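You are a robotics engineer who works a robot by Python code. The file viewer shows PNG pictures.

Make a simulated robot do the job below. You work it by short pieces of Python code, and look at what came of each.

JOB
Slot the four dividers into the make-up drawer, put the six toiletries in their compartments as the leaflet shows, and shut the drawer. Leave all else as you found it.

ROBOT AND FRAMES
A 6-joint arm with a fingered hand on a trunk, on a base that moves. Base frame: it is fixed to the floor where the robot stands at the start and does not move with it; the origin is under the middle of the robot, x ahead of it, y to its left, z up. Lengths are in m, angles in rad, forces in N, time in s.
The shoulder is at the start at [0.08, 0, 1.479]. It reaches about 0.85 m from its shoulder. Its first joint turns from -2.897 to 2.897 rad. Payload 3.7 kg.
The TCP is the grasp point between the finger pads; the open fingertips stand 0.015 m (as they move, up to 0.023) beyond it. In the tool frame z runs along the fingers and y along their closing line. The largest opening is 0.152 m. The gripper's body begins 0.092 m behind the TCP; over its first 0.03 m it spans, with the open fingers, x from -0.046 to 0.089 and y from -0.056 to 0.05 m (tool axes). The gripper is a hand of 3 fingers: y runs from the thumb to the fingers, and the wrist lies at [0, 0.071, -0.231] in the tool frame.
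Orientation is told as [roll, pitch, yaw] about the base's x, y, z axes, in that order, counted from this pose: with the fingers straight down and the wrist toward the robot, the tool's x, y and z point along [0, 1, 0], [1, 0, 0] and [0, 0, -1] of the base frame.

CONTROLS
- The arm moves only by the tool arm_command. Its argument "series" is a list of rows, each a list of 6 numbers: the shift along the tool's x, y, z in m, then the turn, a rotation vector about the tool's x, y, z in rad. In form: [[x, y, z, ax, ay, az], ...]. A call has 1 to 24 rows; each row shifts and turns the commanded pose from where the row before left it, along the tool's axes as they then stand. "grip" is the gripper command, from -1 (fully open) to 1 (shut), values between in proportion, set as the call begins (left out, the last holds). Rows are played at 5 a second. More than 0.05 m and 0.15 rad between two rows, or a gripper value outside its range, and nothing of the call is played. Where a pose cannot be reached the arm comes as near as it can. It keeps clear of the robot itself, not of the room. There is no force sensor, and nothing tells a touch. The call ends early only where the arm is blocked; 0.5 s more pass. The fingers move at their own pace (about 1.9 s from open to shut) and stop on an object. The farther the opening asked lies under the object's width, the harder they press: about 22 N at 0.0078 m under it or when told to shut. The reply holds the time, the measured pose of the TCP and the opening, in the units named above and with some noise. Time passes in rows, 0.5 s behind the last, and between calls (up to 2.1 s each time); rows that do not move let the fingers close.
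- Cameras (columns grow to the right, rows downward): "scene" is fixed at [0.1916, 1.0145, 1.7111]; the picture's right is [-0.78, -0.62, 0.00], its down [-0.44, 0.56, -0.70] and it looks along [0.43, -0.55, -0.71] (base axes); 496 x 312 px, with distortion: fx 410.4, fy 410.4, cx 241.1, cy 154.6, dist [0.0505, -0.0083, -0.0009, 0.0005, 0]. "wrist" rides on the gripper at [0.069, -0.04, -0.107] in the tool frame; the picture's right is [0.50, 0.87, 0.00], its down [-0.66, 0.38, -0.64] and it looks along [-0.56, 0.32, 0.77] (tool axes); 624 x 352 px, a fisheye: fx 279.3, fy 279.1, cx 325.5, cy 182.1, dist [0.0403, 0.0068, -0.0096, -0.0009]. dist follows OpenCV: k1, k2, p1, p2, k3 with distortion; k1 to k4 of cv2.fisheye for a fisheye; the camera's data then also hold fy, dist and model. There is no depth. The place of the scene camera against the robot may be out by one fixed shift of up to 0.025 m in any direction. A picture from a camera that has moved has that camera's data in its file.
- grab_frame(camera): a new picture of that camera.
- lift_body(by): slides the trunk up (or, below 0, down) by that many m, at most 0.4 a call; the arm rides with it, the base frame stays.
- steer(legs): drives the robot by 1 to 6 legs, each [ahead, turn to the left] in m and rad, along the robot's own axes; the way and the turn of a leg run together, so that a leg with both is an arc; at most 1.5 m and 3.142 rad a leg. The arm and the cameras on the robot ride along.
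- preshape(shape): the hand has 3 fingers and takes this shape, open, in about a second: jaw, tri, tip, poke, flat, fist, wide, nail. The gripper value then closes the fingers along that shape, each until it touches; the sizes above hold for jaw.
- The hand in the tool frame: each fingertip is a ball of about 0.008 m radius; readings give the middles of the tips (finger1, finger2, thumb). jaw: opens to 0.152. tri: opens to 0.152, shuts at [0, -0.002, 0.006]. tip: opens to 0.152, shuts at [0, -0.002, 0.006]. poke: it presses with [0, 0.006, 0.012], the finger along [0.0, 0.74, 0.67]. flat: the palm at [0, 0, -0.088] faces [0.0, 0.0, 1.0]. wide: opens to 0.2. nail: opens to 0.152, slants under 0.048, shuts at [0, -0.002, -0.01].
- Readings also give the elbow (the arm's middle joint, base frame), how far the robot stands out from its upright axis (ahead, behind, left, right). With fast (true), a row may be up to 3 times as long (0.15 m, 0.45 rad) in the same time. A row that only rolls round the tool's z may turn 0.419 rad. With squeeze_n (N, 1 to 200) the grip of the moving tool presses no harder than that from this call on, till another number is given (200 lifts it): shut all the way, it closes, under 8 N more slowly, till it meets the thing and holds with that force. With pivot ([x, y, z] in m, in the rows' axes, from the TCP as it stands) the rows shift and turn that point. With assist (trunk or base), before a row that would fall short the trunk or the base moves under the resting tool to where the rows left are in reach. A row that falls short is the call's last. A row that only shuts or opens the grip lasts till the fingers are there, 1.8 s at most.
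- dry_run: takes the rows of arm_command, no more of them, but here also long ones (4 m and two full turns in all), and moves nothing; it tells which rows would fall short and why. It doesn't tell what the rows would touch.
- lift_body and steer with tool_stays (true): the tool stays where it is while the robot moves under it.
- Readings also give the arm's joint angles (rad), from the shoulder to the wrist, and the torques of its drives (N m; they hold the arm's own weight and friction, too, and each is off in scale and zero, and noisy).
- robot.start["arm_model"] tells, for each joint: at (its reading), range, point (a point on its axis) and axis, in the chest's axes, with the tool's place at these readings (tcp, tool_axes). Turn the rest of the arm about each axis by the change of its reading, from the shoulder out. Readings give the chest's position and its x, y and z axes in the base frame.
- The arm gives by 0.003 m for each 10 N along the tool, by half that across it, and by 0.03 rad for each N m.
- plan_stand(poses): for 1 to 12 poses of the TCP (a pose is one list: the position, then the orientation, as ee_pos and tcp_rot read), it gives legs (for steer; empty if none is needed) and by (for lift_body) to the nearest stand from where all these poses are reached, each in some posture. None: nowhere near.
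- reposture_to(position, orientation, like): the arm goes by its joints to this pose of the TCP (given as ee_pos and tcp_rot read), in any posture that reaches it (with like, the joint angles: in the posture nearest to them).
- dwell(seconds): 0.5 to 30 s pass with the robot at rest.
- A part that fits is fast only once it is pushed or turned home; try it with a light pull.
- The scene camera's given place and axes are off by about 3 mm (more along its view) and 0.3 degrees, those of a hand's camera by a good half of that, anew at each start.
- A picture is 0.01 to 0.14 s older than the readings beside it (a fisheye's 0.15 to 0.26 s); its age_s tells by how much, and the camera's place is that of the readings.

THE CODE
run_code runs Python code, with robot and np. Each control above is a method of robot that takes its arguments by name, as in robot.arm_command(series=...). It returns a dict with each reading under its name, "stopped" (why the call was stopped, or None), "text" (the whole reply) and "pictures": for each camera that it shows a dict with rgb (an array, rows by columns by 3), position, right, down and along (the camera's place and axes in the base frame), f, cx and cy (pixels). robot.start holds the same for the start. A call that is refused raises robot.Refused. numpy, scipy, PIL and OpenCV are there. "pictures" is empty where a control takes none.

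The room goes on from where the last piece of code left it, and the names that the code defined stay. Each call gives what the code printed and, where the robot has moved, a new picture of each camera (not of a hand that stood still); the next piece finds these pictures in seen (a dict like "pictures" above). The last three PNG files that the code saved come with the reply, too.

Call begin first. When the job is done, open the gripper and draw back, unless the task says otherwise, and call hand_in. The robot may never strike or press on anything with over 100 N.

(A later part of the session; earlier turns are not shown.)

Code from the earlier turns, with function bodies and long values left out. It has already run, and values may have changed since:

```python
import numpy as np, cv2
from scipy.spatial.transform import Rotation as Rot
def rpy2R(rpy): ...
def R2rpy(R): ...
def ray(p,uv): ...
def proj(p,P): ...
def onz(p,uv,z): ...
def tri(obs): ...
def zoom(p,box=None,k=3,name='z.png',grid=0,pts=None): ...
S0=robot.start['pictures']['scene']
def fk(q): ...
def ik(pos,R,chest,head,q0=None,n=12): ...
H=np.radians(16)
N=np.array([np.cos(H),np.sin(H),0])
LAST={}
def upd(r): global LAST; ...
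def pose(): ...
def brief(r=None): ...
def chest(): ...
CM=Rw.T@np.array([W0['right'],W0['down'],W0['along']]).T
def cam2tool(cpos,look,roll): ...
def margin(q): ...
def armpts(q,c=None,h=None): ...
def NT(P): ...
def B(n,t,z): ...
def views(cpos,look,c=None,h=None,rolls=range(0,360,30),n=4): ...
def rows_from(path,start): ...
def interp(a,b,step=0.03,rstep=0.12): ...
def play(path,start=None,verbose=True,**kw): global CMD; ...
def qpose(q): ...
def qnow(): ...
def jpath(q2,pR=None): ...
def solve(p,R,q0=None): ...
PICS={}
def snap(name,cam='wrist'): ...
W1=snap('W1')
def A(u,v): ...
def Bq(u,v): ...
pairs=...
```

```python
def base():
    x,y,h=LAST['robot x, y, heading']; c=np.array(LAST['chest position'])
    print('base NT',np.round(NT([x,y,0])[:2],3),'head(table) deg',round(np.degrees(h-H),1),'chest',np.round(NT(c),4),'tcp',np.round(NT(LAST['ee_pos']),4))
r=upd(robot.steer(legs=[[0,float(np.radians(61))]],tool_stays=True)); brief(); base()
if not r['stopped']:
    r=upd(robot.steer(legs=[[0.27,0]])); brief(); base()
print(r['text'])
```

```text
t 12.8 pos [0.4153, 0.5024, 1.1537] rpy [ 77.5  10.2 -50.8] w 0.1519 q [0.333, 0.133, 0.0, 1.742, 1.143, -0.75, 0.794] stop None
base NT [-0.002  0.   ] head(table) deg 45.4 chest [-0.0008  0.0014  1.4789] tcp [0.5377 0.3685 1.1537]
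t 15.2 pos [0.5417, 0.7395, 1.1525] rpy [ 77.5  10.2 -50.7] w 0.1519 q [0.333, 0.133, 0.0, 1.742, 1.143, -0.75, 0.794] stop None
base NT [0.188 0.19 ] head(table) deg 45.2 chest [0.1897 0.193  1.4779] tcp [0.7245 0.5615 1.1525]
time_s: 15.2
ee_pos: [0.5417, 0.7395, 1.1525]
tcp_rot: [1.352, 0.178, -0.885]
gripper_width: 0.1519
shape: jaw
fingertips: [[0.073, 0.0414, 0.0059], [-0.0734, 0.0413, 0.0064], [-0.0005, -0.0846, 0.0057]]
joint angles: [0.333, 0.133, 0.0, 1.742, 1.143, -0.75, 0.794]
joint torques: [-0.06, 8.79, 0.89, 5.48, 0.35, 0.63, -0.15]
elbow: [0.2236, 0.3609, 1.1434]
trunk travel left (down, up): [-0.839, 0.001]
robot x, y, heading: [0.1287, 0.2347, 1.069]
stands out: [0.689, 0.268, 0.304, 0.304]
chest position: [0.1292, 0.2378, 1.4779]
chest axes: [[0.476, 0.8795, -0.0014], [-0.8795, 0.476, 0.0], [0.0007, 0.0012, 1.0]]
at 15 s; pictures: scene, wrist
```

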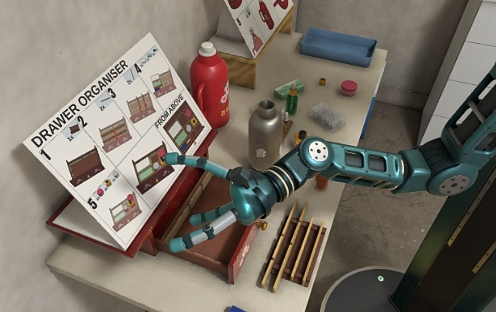

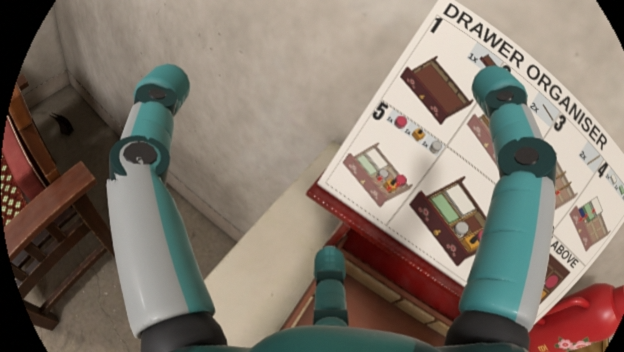

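```python
def ztop(p,uv,n,t):
    d=ray(p,uv); o=p['position']; P=B(n,t,0); s=((P-o)[:2]@d[:2])/(d[:2]@d[:2]); return NT(o+s*d)
print('flask',ztop(S0,(266,105),0.715,0.145))
print('thermos base',NT(onz(S0,(216,118),0.84)),ztop(S0,(207,45),0.92,0.03))
CYL={'flask':(0.72,0.145,0.055,1.09),'thermos':(0.92,0.05,0.09,1.18),'amber':(0.56,0.15,0.02,0.93)}
def obs_d(P):
    X=NT(P); out={}
    for k,(n,t,r,z) in CYL.items():
        a=np.hypot(X[:,0]-n,X[:,1]-t)-r; b=X[:,2]-z
        out[k]=np.where((a>0)&(b>0),np.hypot(a,b),np.maximum(a,b))
    # leaflet prism
    dl=np.maximum.reduce([-(X[:,0]-0.86)*0.87+(X[:,2]-0.96)*0.49,X[:,2]-1.22,0.17-X[:,1],X[:,1]-0.59,0.85-X[:,0]])
    out['leaf']=dl
    out['table']=np.maximum.reduce([X[:,2]-0.84,0.48-X[:,0],X[:,1]-0.64])
    return out
def body(q,c=None,h=None,open_=1.0):
    if c is None: c,h=chest()
    C=Rot.from_euler('z',h).as_matrix(); p,R,a=fk(q); p=C@p+c; R=C@R; a=a@C.T+c
    P=[];r=[]
    for s in np.linspace(0,1,6): P.append(a[2]+(a[4]-a[2])*s); r.append(0.055)
    for l,rr in (([0,0.04,-0.19],0.045),([0,0,-0.12],0.055),([0.069,-0.04,-0.115],0.025)): P.append(p+R@np.array(l)); r.append(rr)
    for tip in ([0.073,0.042],[-0.073,0.042],[0,-0.084]):
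        tip=np.array(tip)
        for z,k in ((0.006,max(open_,0.1)),(-0.04,max(open_,0.4)),(-0.08,0.6)):
            P.append(p+R@np.r_[tip*k,z]); r.append(0.013)
    return np.array(P),np.array(r)
def clear(q,c=None,h=None,open_=1.0,skip=()):
    P,r=body(q,c,h,open_); d={k:float((v-r).min()) for k,v in obs_d(P).items() if k not in skip}
    k=min(d,key=d.get); return k,round(d[k],3)
def views(cpos,look,c=None,h=None,rolls=range(0,360,30),n=3):
    if c is None: c,h=chest()
    for roll in rolls:
        p,R=cam2tool(np.array(cpos,float),look,np.radians(roll))
        for q in ik(p,R,c,h,q0=qnow(),n=n):
            print(roll,'tcp',np.round(NT(p),2),'q',np.round(q,2),'m',round(margin(q),2),clear(q,c,h))
def pathclear(path,open_=1.0,skip=()):
    q=qnow(); worst=('',9); m=9
    c,h=chest()
    for p,R in path:
        s=ik(p,R,c,h,q0=q,n=1)
        if not s: return 'unreachable at',np.round(NT(p),3)
        if np.abs(s[0]-q).max()>0.8: return 'jump at',np.round(NT(p),3)
        q=s[0]; k=clear(q,c,h,open_,skip); m=min(m,margin(q))
        if k[1]<worst[1]: worst=k
    return worst,'margin',round(m,2)
views(B(0.72,0.33,1.24),B(0.92,0.27,1.04))
```

```text
flask [0.7153 0.1451 1.0577]
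thermos base [0.9267 0.0109 0.84  ] [0.929  0.0347 1.1179]
0 tcp [0.82 0.3  1.15] q [ 0.61  0.11  0.    1.56  2.48 -0.23 -0.43] m 0.38 ('leaf', 0.077)
30 tcp [0.82 0.3  1.15] q [0.39 0.26 0.   1.34 0.91 0.68 1.36] m 0.28 ('leaf', 0.069)
180 tcp [0.81 0.3  1.14] q [ 0.61  1.34  0.    0.14 -0.43 -1.98 -0.61] m 0.03 ('flask', 0.051)
270 tcp [0.81 0.31 1.15] q [ 0.98  0.56  0.    1.49  0.92 -1.92  0.38] m 0.09 ('flask', 0.057)
300 tcp [0.82 0.31 1.15] q [ 0.99  0.32  0.    1.64  1.13 -1.44  0.53] m 0.57 ('flask', 0.044)
330 tcp [0.82 0.31 1.15] q [ 0.86  0.14  0.    1.66  1.35 -0.82  0.52] m 0.9 ('flask', 0.07)
at 15 s; pictures: none, as the robot has not moved
```

```python
CYL['flask']=(0.72,0.145,0.055,1.07); CYL['thermos']=(0.93,0.04,0.09,1.14)
def look(cpos,at,roll,name,joint=False,minclear=0.03,open_=1.0):
    p,R=cam2tool(np.array(cpos,float),at,np.radians(roll))
    path=jpath(solve(p,R),(p,R)) if joint else interp(pose(),(p,R))
    pc=pathclear(path,open_); print(pc)
    if isinstance(pc[0],str) or pc[0][1]<minclear: print('not moved'); return None
    play(path); robot.dwell(seconds=0.5); return snap(name)
W=look(B(0.72,0.33,1.24),B(0.92,0.28,1.05),330,'W2')
zoom(W,(170,0,490,260),k=5,name='a.png')
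```

```text
(('flask', 0.074), 'margin', np.float64(0.8))
t 17.6 pos [0.7027, 0.5233, 1.1549] rpy [ 83.7   8.4 -70. ] w 0.1519 q [0.876, 0.166, 0.0, 1.623, 1.396, -0.876, 0.464] stop None
  err mm [ 0.3 -1.1 -0. ] deg [ 0.12  0.24 -0.01]
at 18 s; pictures: scene, wrist, a.png
```

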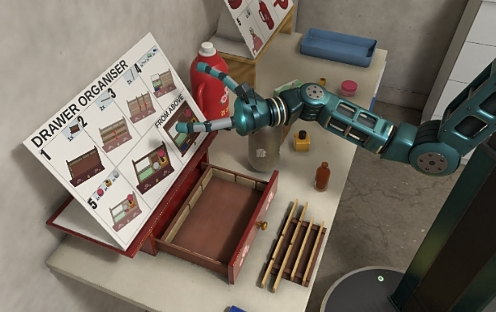

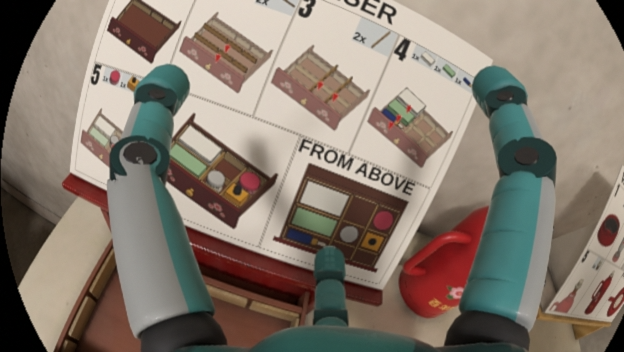

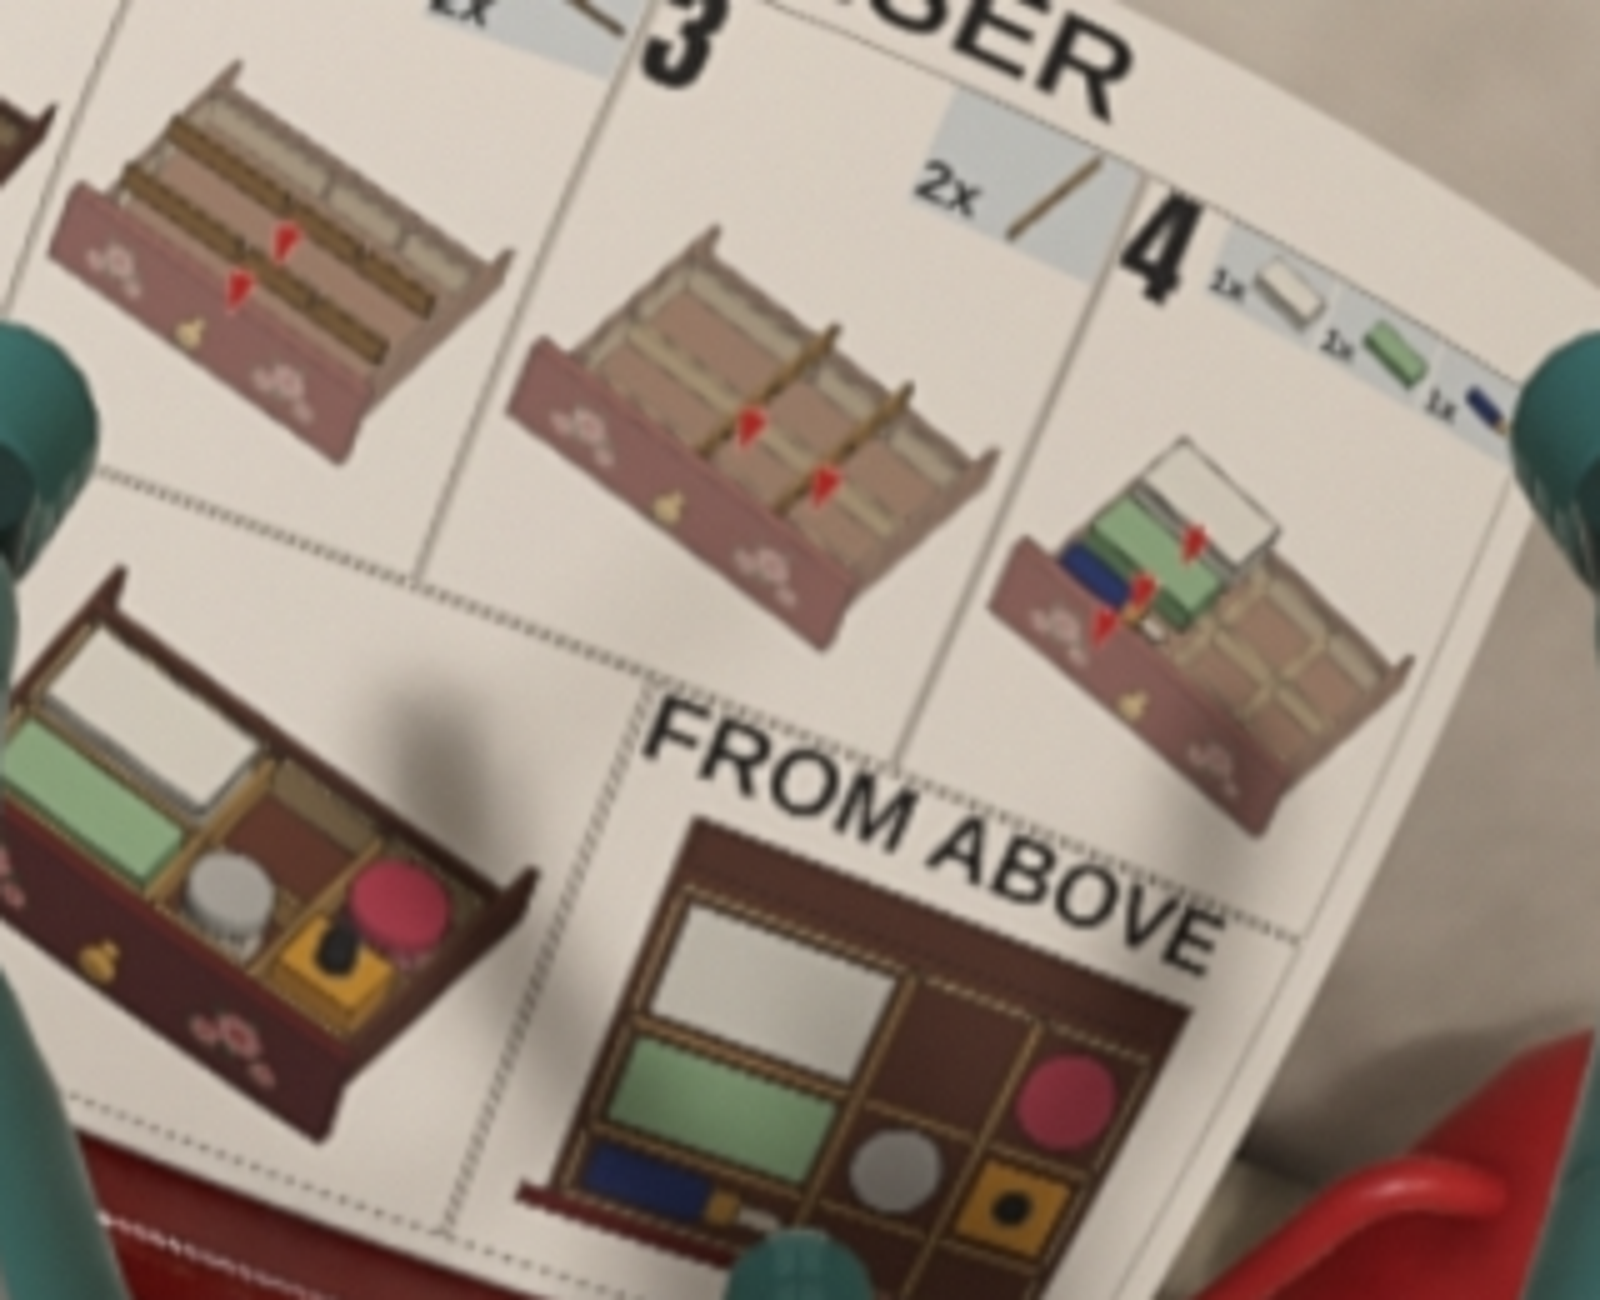

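```python
views(B(0.6,-0.05,1.25),B(0.7,-0.08,0.85),n=2)
print()
views(B(0.66,0.38,1.15),B(0.70,0.38,0.85),n=2)
```

```text
0 tcp [ 0.64 -0.06  1.12] q [ 1.83  0.2   0.    1.8   1.32 -1.45  1.23] m 0.56 ('flask', 0.113)
30 tcp [ 0.64 -0.06  1.12] q [ 1.62  0.03  0.    2.01  0.9  -0.87  1.68] m 0.55 ('flask', 0.132)
60 tcp [ 0.64 -0.07  1.12] q [ 1.31  0.05  0.    2.03 -0.24 -0.67  2.8 ] m 0.2 ('flask', 0.094)
150 tcp [ 0.62 -0.06  1.12] q [ 1.17  0.82  0.    1.   -1.14 -1.86 -2.08] m 0.15 ('thermos', 0.127)
330 tcp [ 0.64 -0.06  1.12] q [ 1.88  0.47  0.    1.43  1.39 -1.95  0.93] m 0.05 ('flask', 0.099)

0 tcp [0.69 0.38 1.02] q [ 0.5  -0.12  0.    1.87  0.63 -0.57  1.77] m 0.69 ('flask', 0.096)
30 tcp [0.69 0.38 1.02] q [ 0.19 -0.02  0.    1.77  2.29  0.64  0.21] m 0.32 ('flask', 0.089)
300 tcp [0.68 0.39 1.02] q [ 0.9   0.26  0.    1.48  1.2  -1.8   0.87] m 0.21 ('flask', 0.057)
330 tcp [0.68 0.39 1.02] q [ 0.8   0.    0.    1.77  1.14 -1.24  1.14] m 0.77 ('table', 0.101)
at 18 s; pictures: none, as the robot has not moved
```

```python
W=look(B(0.58,0.25,1.30),B(0.75,0.2,0.9),350,'W3')
W=look(B(0.6,-0.05,1.25),B(0.7,-0.08,0.85),10,'W4')
zoom(W,(150,0,510,330),k=4,name='a.png',grid=20)
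zoom(PICS['W3'],(150,0,510,330),k=4,name='b.png',grid=20)
```

```text
(('flask', 0.045), 'margin', np.float64(0.12))
t 20.1 pos [0.5481, 0.4019, 1.1831] rpy [ 61.8  22.6 -94.7] w 0.1519 q [1.037, -0.3, 0.0, 2.452, 0.92, -0.944, 1.456] stop None
  err mm [-1.1 -0.6  1. ] deg [-0.19 -0.29  0.18]
(('flask', 0.051), 'margin', np.float64(0.14))
t 23.3 pos [0.6314, 0.1173, 1.123] rpy [  49.6   26.1 -119.3] w 0.1519 q [1.789, 0.127, 0.0, 1.89, 1.225, -1.264, 1.342] stop None
  err mm [-0.4  0.5 -1.1] deg [-0.18  0.35 -0.01]
at 24 s; pictures: scene, wrist, a.png, b.png
```

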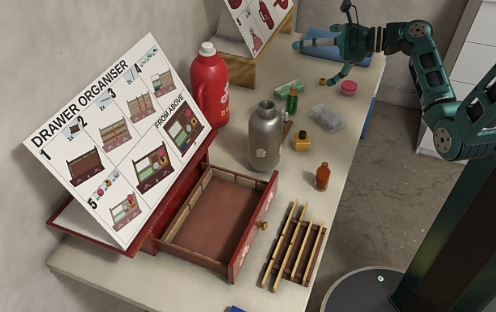

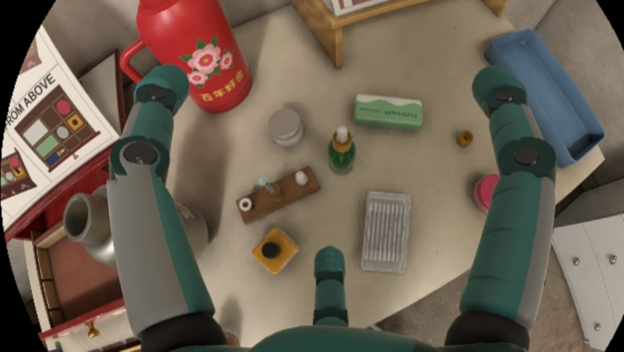

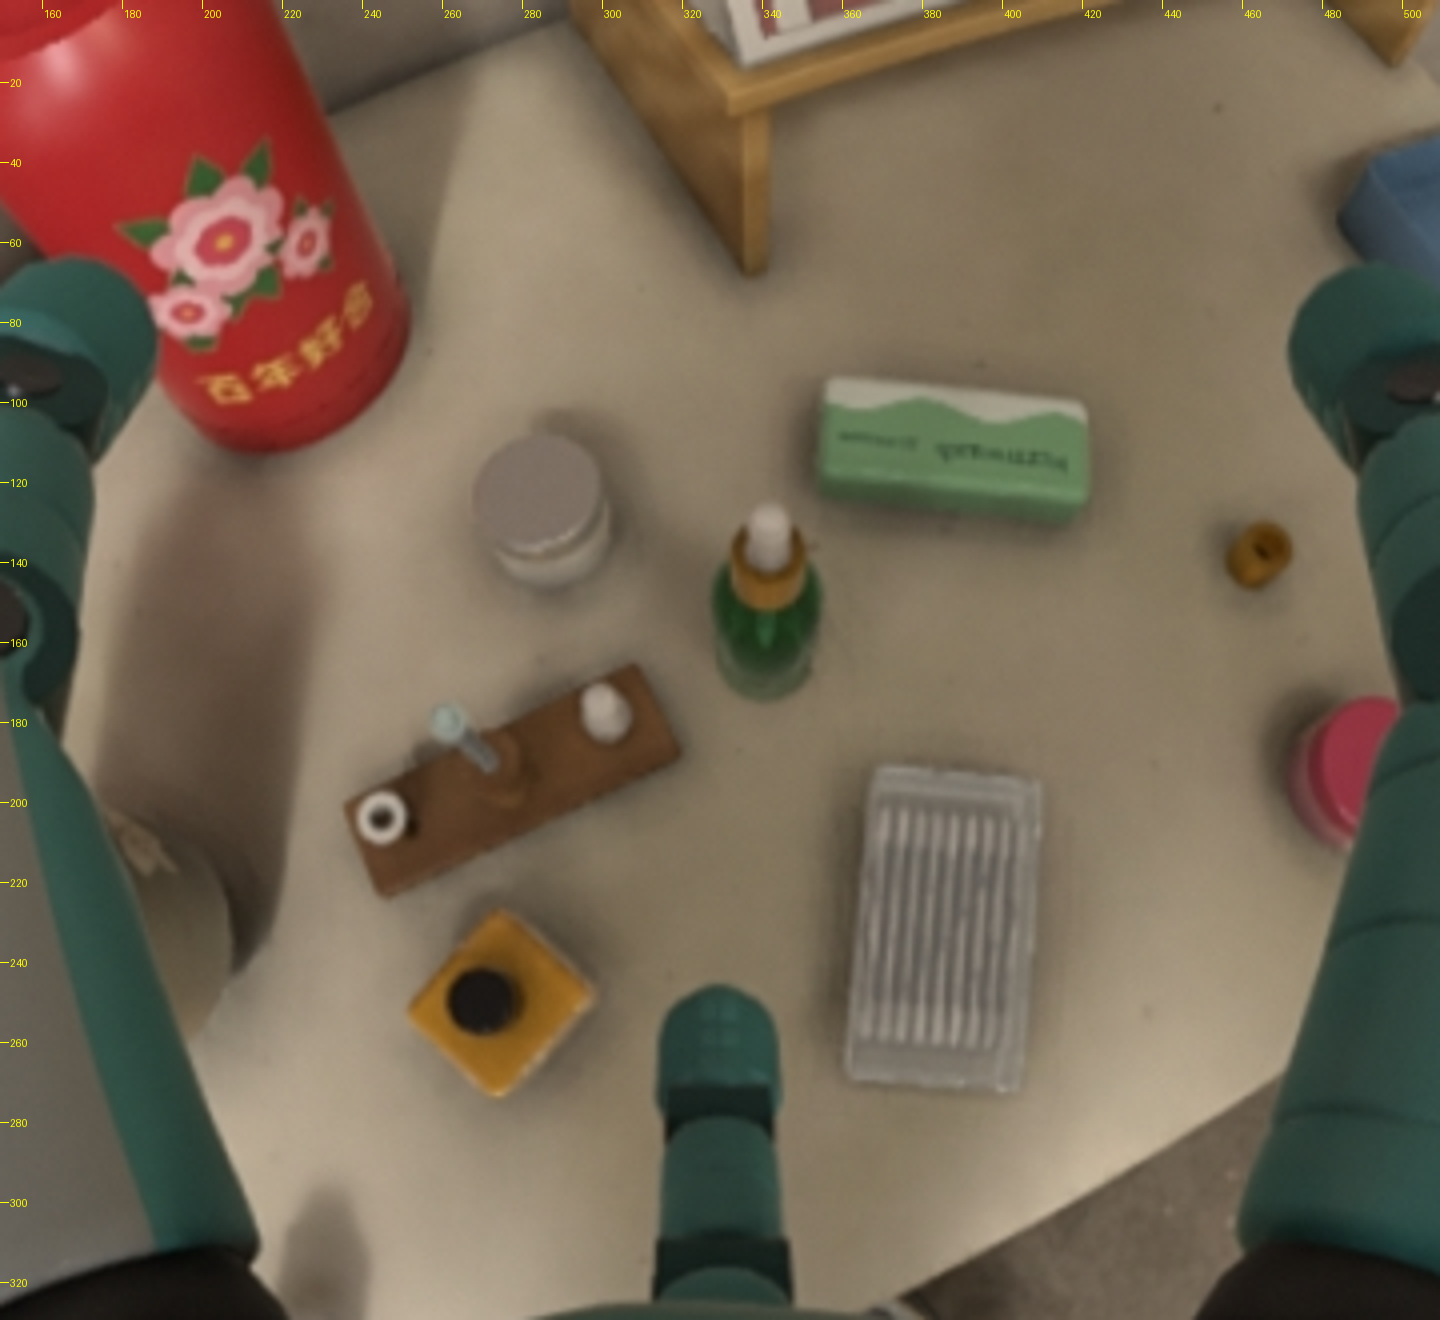

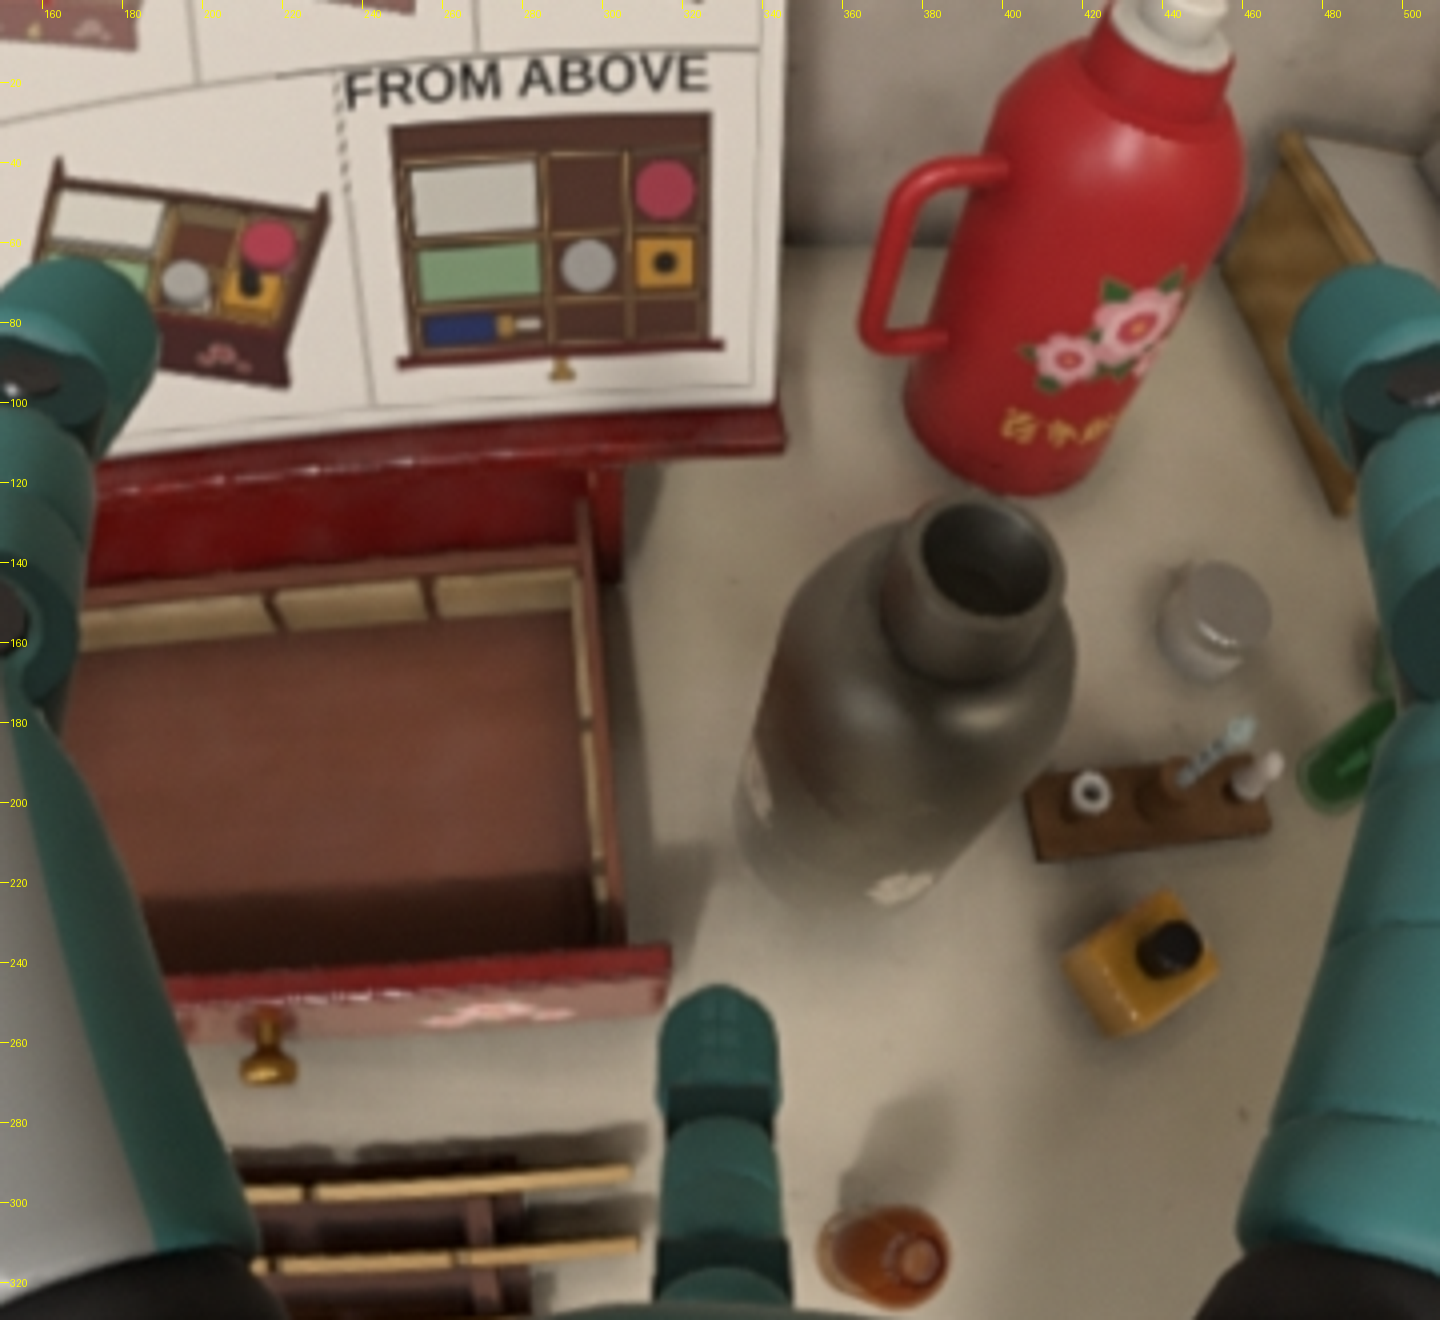

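```python
W=look(B(0.58,0.15,1.31),B(0.68,0.12,0.9),355,'W5')
W=look(B(0.62,0.38,1.28),B(0.68,0.38,0.9),345,'W6')
W=look(B(0.70,0.38,1.13),B(0.70,0.38,0.85)+0.001*N,345,'W7')
zoom(W,(130,0,530,300),k=4,name='a.png',grid=20)
zoom(PICS['W6'],(180,50,480,330),k=5,name='b.png',grid=20)
```

```text
(('flask', 0.081), 'margin', np.float64(0.1))
t 25.8 pos [0.5564, 0.3078, 1.1851] rpy [  51.3   23.1 -104.2] w 0.1519 q [1.449, -0.145, 0.0, 2.47, 1.058, -1.337, 1.62] stop None
  err mm [-0.1  2.1  1.4] deg [ 0.21 -0.39 -0.13]
(('flask', 0.085), 'margin', np.float64(0.08))
t 28.5 pos [0.5173, 0.5452, 1.1502] rpy [ 45.3  19.8 -80. ] w 0.1519 q [0.667, -0.077, 0.0, 2.353, 0.754, -1.21, 1.792] stop None
  err mm [ 0.2 -2.  -0.3] deg [-0.23  0.35 -0.26]
(('table', 0.086), 'margin', np.float64(0.31))
t 30.6 pos [0.5739, 0.5635, 1.004] rpy [ 35.8  18.9 -82.7] w 0.1515 q [0.698, 0.051, 0.0, 1.719, 0.932, -0.995, 1.484] stop None
  err mm [-0.8 -0.2  6.3] deg [-0.06  0.6   0.19]
at 31 s; pictures: scene, wrist, a.png, b.png
```

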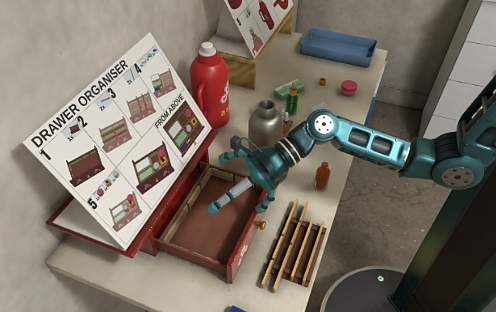

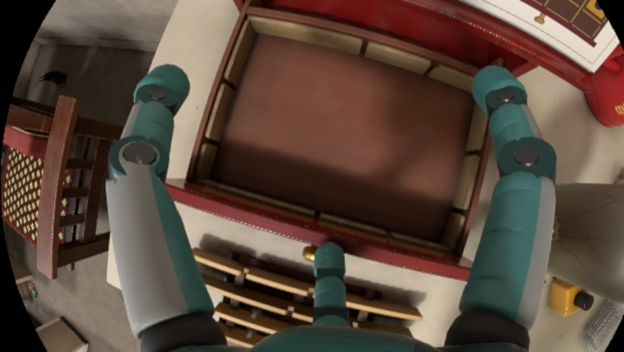

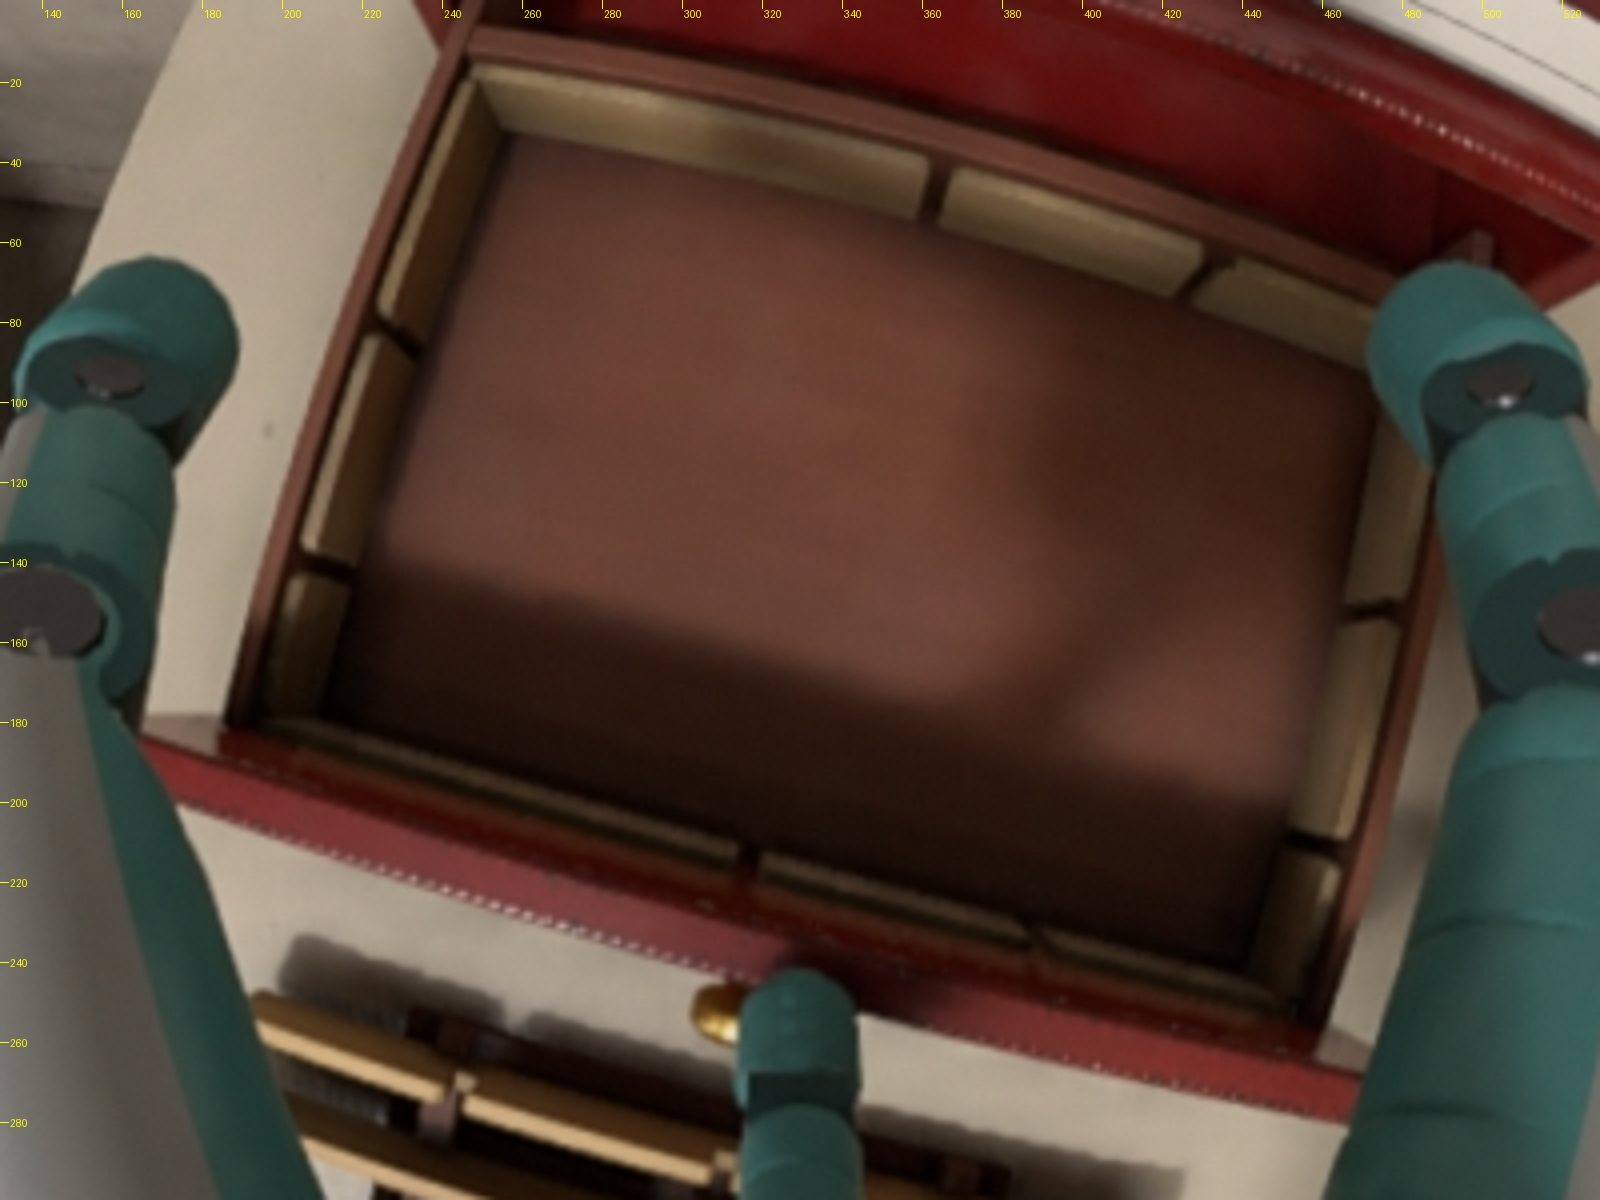

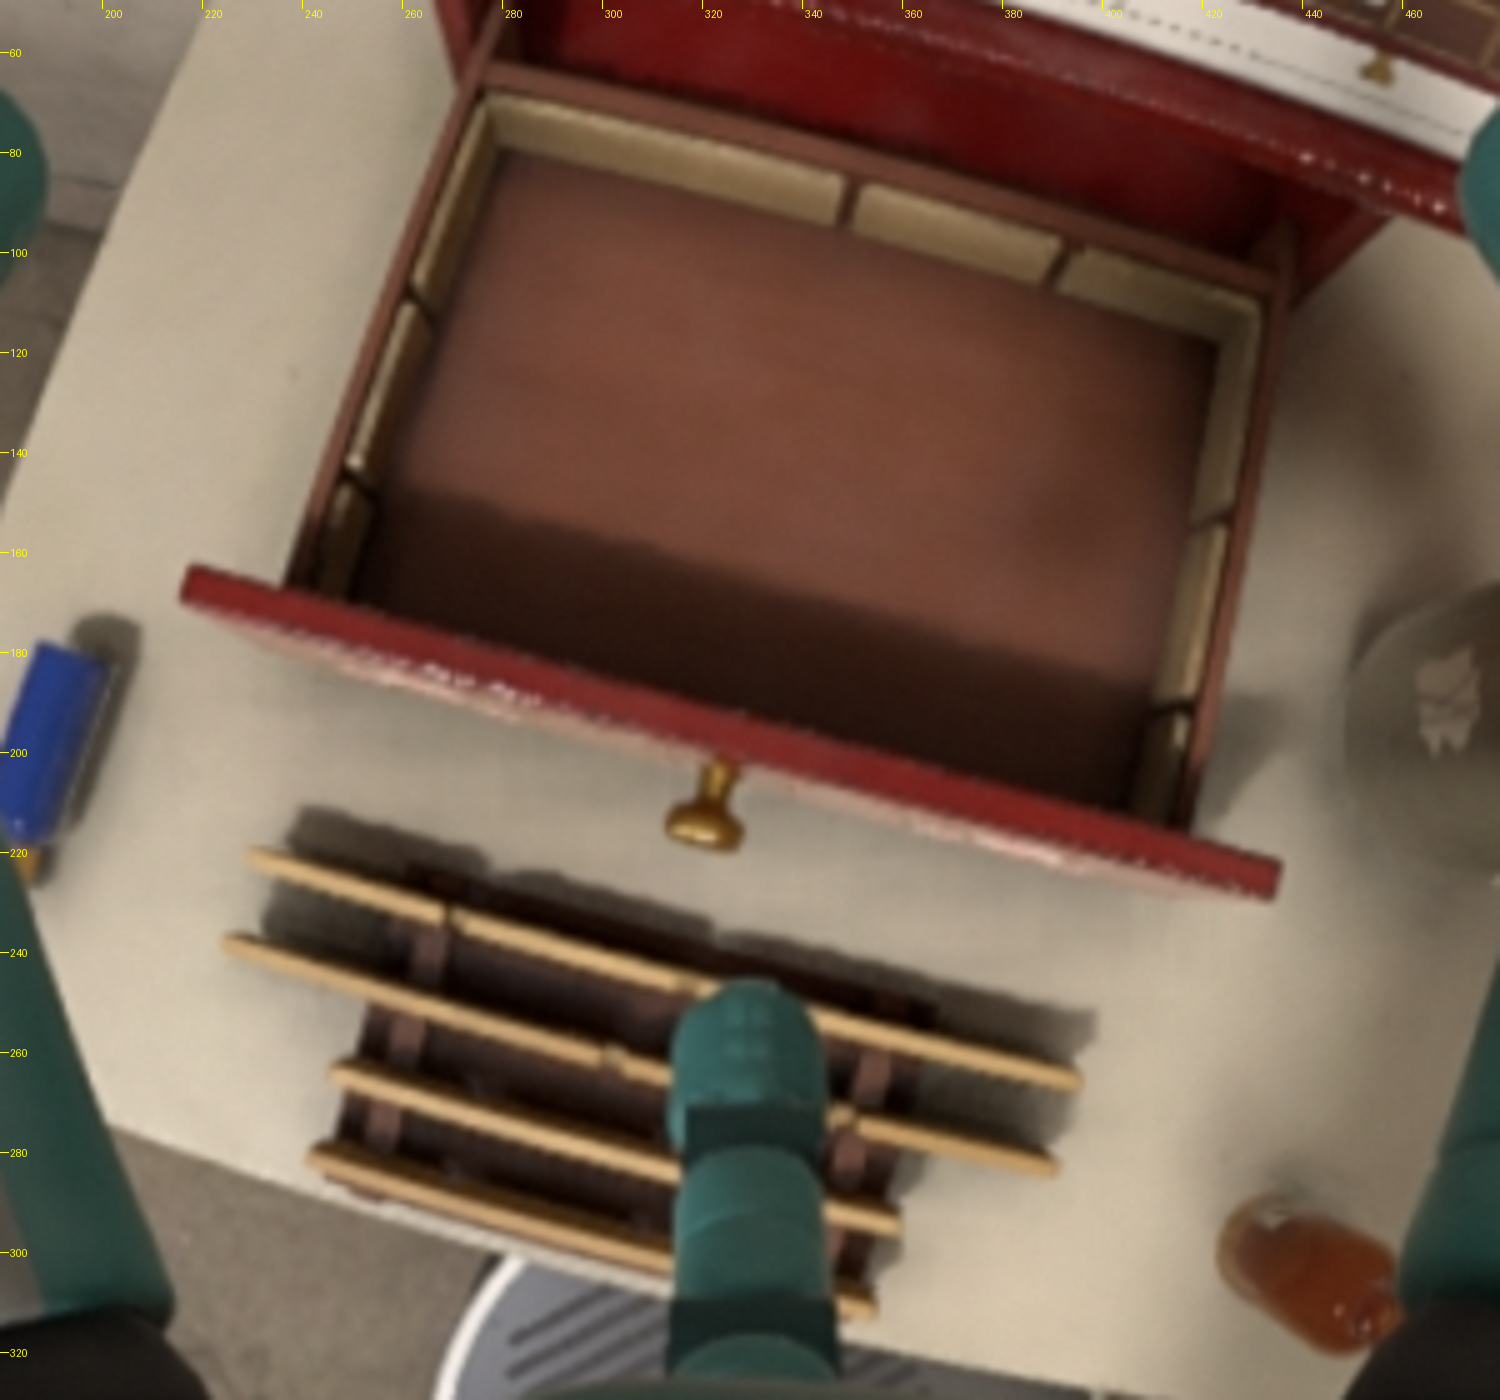

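```python
p,R=pose(); print('tips',[np.round(NT(p+R@np.array(t)),4) for t in LAST['fingertips']])
play(interp((p,R),(p+[0,0,0.05],R)))
print(LAST['fingertips'])
BOX={'front':(0.64,0.665,0.225,0.53,0.94),'drawer':(0.65,0.86,0.24,0.52,0.90),'rack':(0.49,0.60,0.24,0.51,0.88),'cab':(0.845,1.08,0.17,0.59,0.965)}
_obs_d=obs_d
def obs_d(P):
    out=_obs_d(P); X=NT(P)
    for k,(n0,n1,t0,t1,z) in BOX.items():
        d=np.stack([np.maximum(n0-X[:,0],X[:,0]-n1),np.maximum(t0-X[:,1],X[:,1]-t1),X[:,2]-z],1)
        out[k]=np.where((d>0).any(1),np.linalg.norm(np.maximum(d,0),axis=1),d.max(1))
    return out
print(clear(qnow()))
robot.dwell(seconds=0.5); W=snap('W8')
S1=snap('S1','scene')
zoom(S1,(140,130,350,312),k=6,name='b.png',grid=10)
```

```text
tips [array([0.7612, 0.3232, 1.0265]), array([0.6511, 0.3684, 0.9466]), array([0.7222, 0.4637, 1.0268])]
t 32.0 pos [0.5757, 0.5646, 1.048] rpy [ 36.5  19.1 -82.3] w 0.1518 q [0.698, 0.059, 0.0, 1.873, 0.867, -1.087, 1.614] stop None
  err mm [ 1.8  1.1 -6. ] deg [ 0.26 -0.62  0.12]
[[0.073, 0.0414, 0.0059], [-0.0741, 0.0429, 0.0053], [-0.0005, -0.0846, 0.0057]]
('front', 0.036)
at 32 s; pictures: scene, wrist, b.png
```

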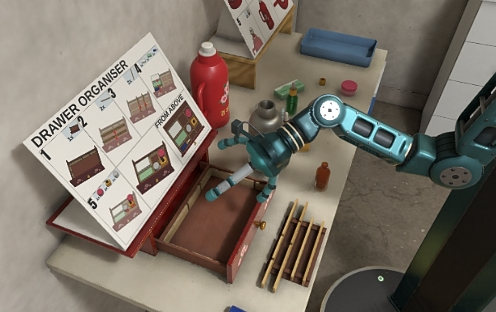

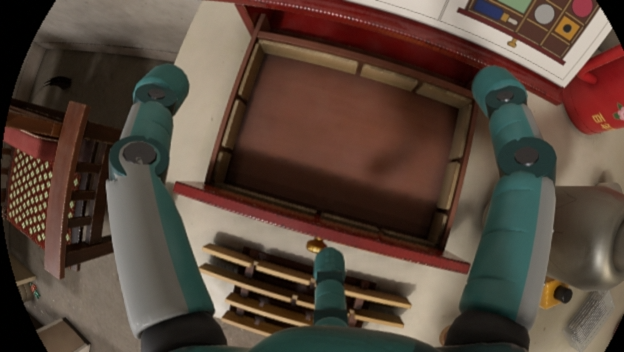

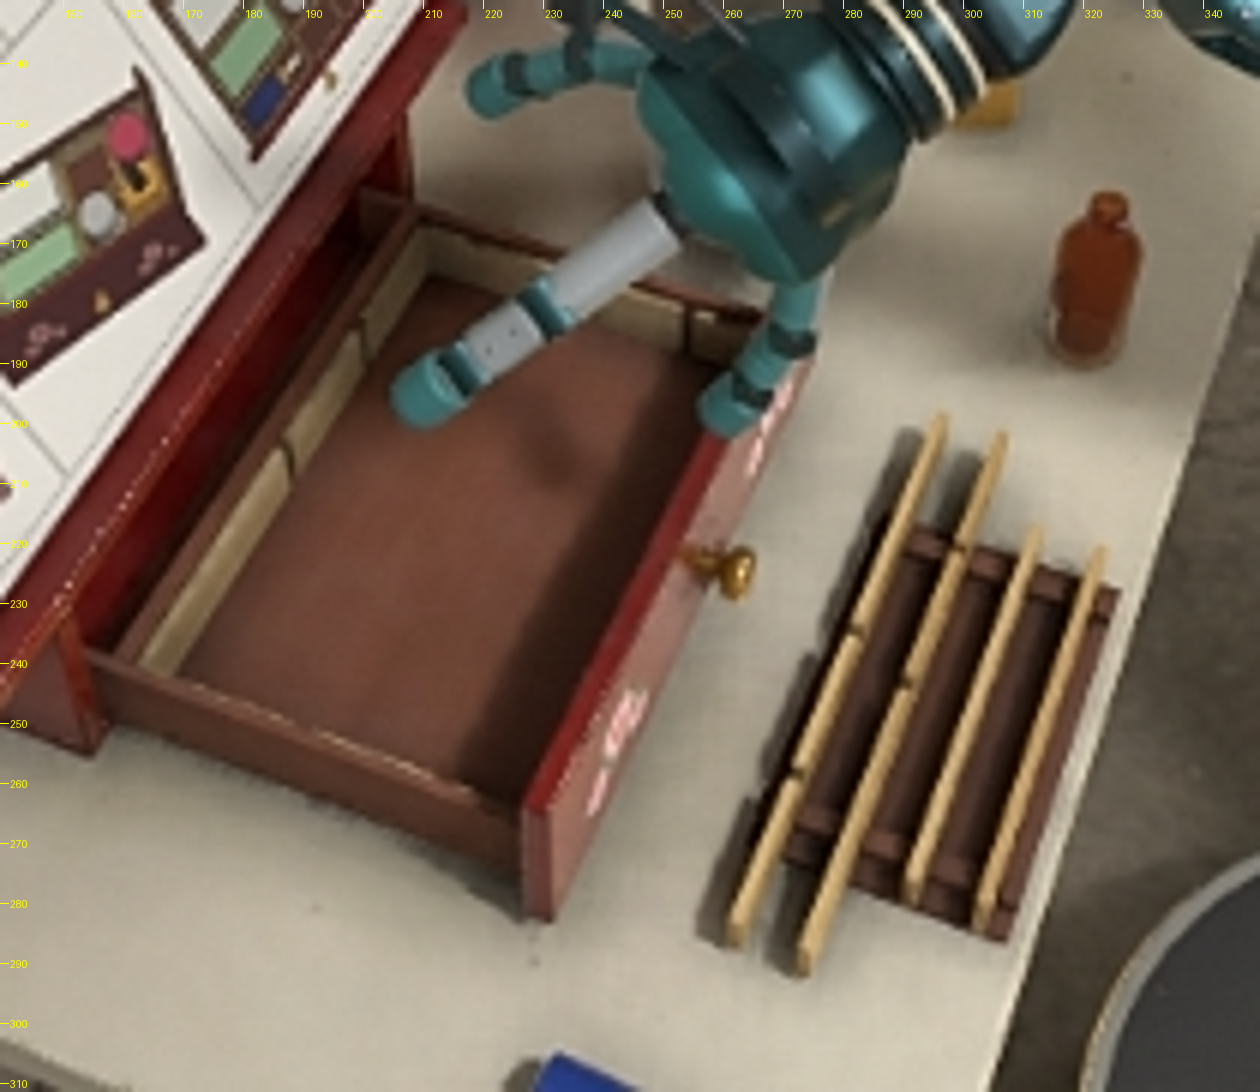

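```python
ps=[robot.grab_frame(camera='wrist')['pictures']['wrist'] for _ in range(6)]
for p in ps: print(p['position'],p['along'],p['right'],p['age_s'],p['rgb'][100:104,300,0])
for _ in range(5):
    r=robot.dwell(seconds=0.5); print(r['time_s'],r['ee_pos'],r['tcp_rot'],r['joint angles'],r['joint torques'],r['chest position'],r['chest axes'][0],r['gripper_width'])
```

```text
[0.5688 0.5594 1.1812] [ 0.0083  0.0071 -1.    ] [ 0.5206 -0.8538 -0.0017] 0.196 [116 115 116 115]
[0.5688 0.5594 1.1812] [ 0.0083  0.0071 -1.    ] [ 0.5206 -0.8538 -0.0017] 0.196 [116 118 120 117]
[0.5688 0.5594 1.1812] [ 0.0083  0.0071 -1.    ] [ 0.5206 -0.8538 -0.0017] 0.196 [116 116 116 116]
[0.5688 0.5594 1.1812] [ 0.0083  0.0071 -1.    ] [ 0.5206 -0.8538 -0.0017] 0.196 [114 114 116 115]
[0.5688 0.5594 1.1812] [ 0.0083  0.0071 -1.    ] [ 0.5206 -0.8538 -0.0017] 0.196 [112 114 114 115]
[0.5688 0.5594 1.1812] [ 0.0083  0.0071 -1.    ] [ 0.5206 -0.8538 -0.0017] 0.196 [112 112 114 114]
33.0 [0.576, 0.5647, 1.0476] [0.637, 0.334, -1.44] [0.7, 0.058, 0.0, 1.873, 0.867, -1.087, 1.613] [0.21, 7.0, 0.91, 5.39, 0.46, 0.66, -0.06] [0.1277, 0.2352, 1.4785] [0.476, 0.8795, 0.0] 0.1518
33.5 [0.5761, 0.5648, 1.0476] [0.637, 0.334, -1.44] [0.7, 0.058, 0.0, 1.873, 0.867, -1.087, 1.613] [0.32, 7.14, 0.73, 5.49, 0.44, 0.71, -0.09] [0.1278, 0.2353, 1.4785] [0.476, 0.8795, -0.0001] 0.1518
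34.0 [0.576, 0.5647, 1.0477] [0.637, 0.334, -1.44] [0.7, 0.058, 0.0, 1.873, 0.867, -1.087, 1.613] [0.05, 7.2, 1.01, 5.52, 0.43, 0.67, -0.07] [0.1277, 0.2352, 1.4785] [0.476, 0.8795, 0.0] 0.1518
34.5 [0.576, 0.5647, 1.0477] [0.637, 0.334, -1.44] [0.7, 0.058, 0.0, 1.873, 0.867, -1.087, 1.613] [0.43, 7.13, 0.66, 5.18, 0.43, 0.68, -0.04] [0.1277, 0.2352, 1.4785] [0.476, 0.8795, 0.0] 0.1518
35.0 [0.576, 0.5647, 1.0477] [0.637, 0.334, -1.44] [0.7, 0.058, 0.0, 1.873, 0.867, -1.087, 1.613] [0.2, 7.47, 0.99, 5.58, 0.44, 0.64, -0.05] [0.1277, 0.2352, 1.4785] [0.476, 0.8795, 0.0] 0.1518
at 35 s; pictures: scene, wrist
```

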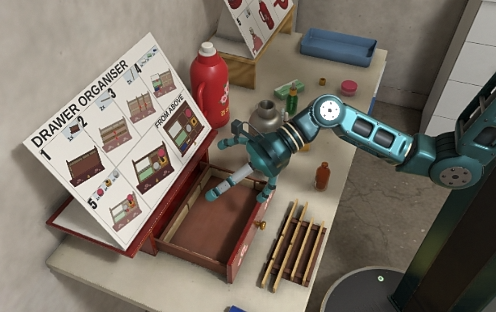

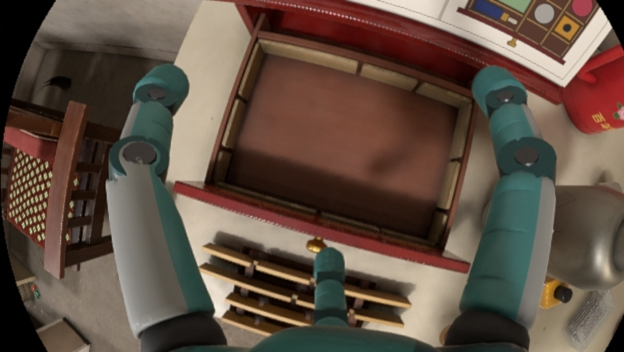

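```python
def snap(name,cam='wrist',n=4,wait=True):
    if wait: upd(robot.dwell(seconds=0.5))
    ps=[robot.grab_frame(camera=cam)['pictures'][cam] for _ in range(n)]
    p=dict(ps[0]); p['rgb']=np.mean([x['rgb'] for x in ps],0).round().astype(np.uint8)
    p['tcp']=pose(); p['read']={k:v for k,v in LAST.items() if k not in('pictures','text')}
    PICS[name]=p; return p
def camrel(p):
    P,R=p['tcp']; M=R.T@np.array([p['right'],p['down'],p['along']]).T
    return np.round(R.T@(p['position']-P)*1000,1),np.round(np.degrees(Rot.from_matrix(M@CM.T).as_rotvec()),2)
W=snap('W8'); print(camrel(W))
CMD=pose()
def look(cpos,at,roll,name,joint=False,minclear=0.02,open_=1.0):
    p,R=cam2tool(np.array(cpos,float),at,np.radians(roll))
    st=CMD or pose()
    path=jpath(solve(p,R),(p,R)) if joint else interp(st,(p,R))
    pc=pathclear(path,open_); print(pc)
    if isinstance(pc[0],str) or pc[0][1]<minclear: print('not moved'); return None
    play(path,st); W=snap(name); print('  camrel',camrel(W)); return W
look(B(0.78,0.38,1.17),B(0.76,0.38,0.87),345,'W9')
look(B(0.56,0.38,1.16),B(0.56,0.38,0.87)+0.001*N,345,'W10')
look(B(0.52,0.38,1.09),B(0.52,0.38,0.87)+0.001*N,345,'W11')
for k in ('W9','W10','W11'):
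    if k in PICS: zoom(PICS[k],(130,0,530,300),k=4,name=k+'.png',grid=20)
```

```text
(array([  69.6,  -39.7, -106.6]), array([ 0.22,  0.17, -0.21]))
('unreachable at', array([0.728, 0.382, 1.045]))
not moved
(('front', 0.035), 'margin', np.float64(0.37))
t 37.1 pos [0.4412, 0.5249, 1.0282] rpy [ 36.6  19.2 -82.4] w 0.1518 q [0.627, -0.37, 0.0, 2.196, 0.867, -0.965, 1.571] stop None
  err mm [ 1.1 -0.2  0.5] deg [ 0.31 -0.07  0.18]
  camrel (array([  67.4,  -38.5, -106.5]), array([0.01, 0.17, 0.02]))
(('rack', 0.014), 'margin', np.float64(0.43))
not moved
at 38 s; pictures: scene, wrist, W10.png
```

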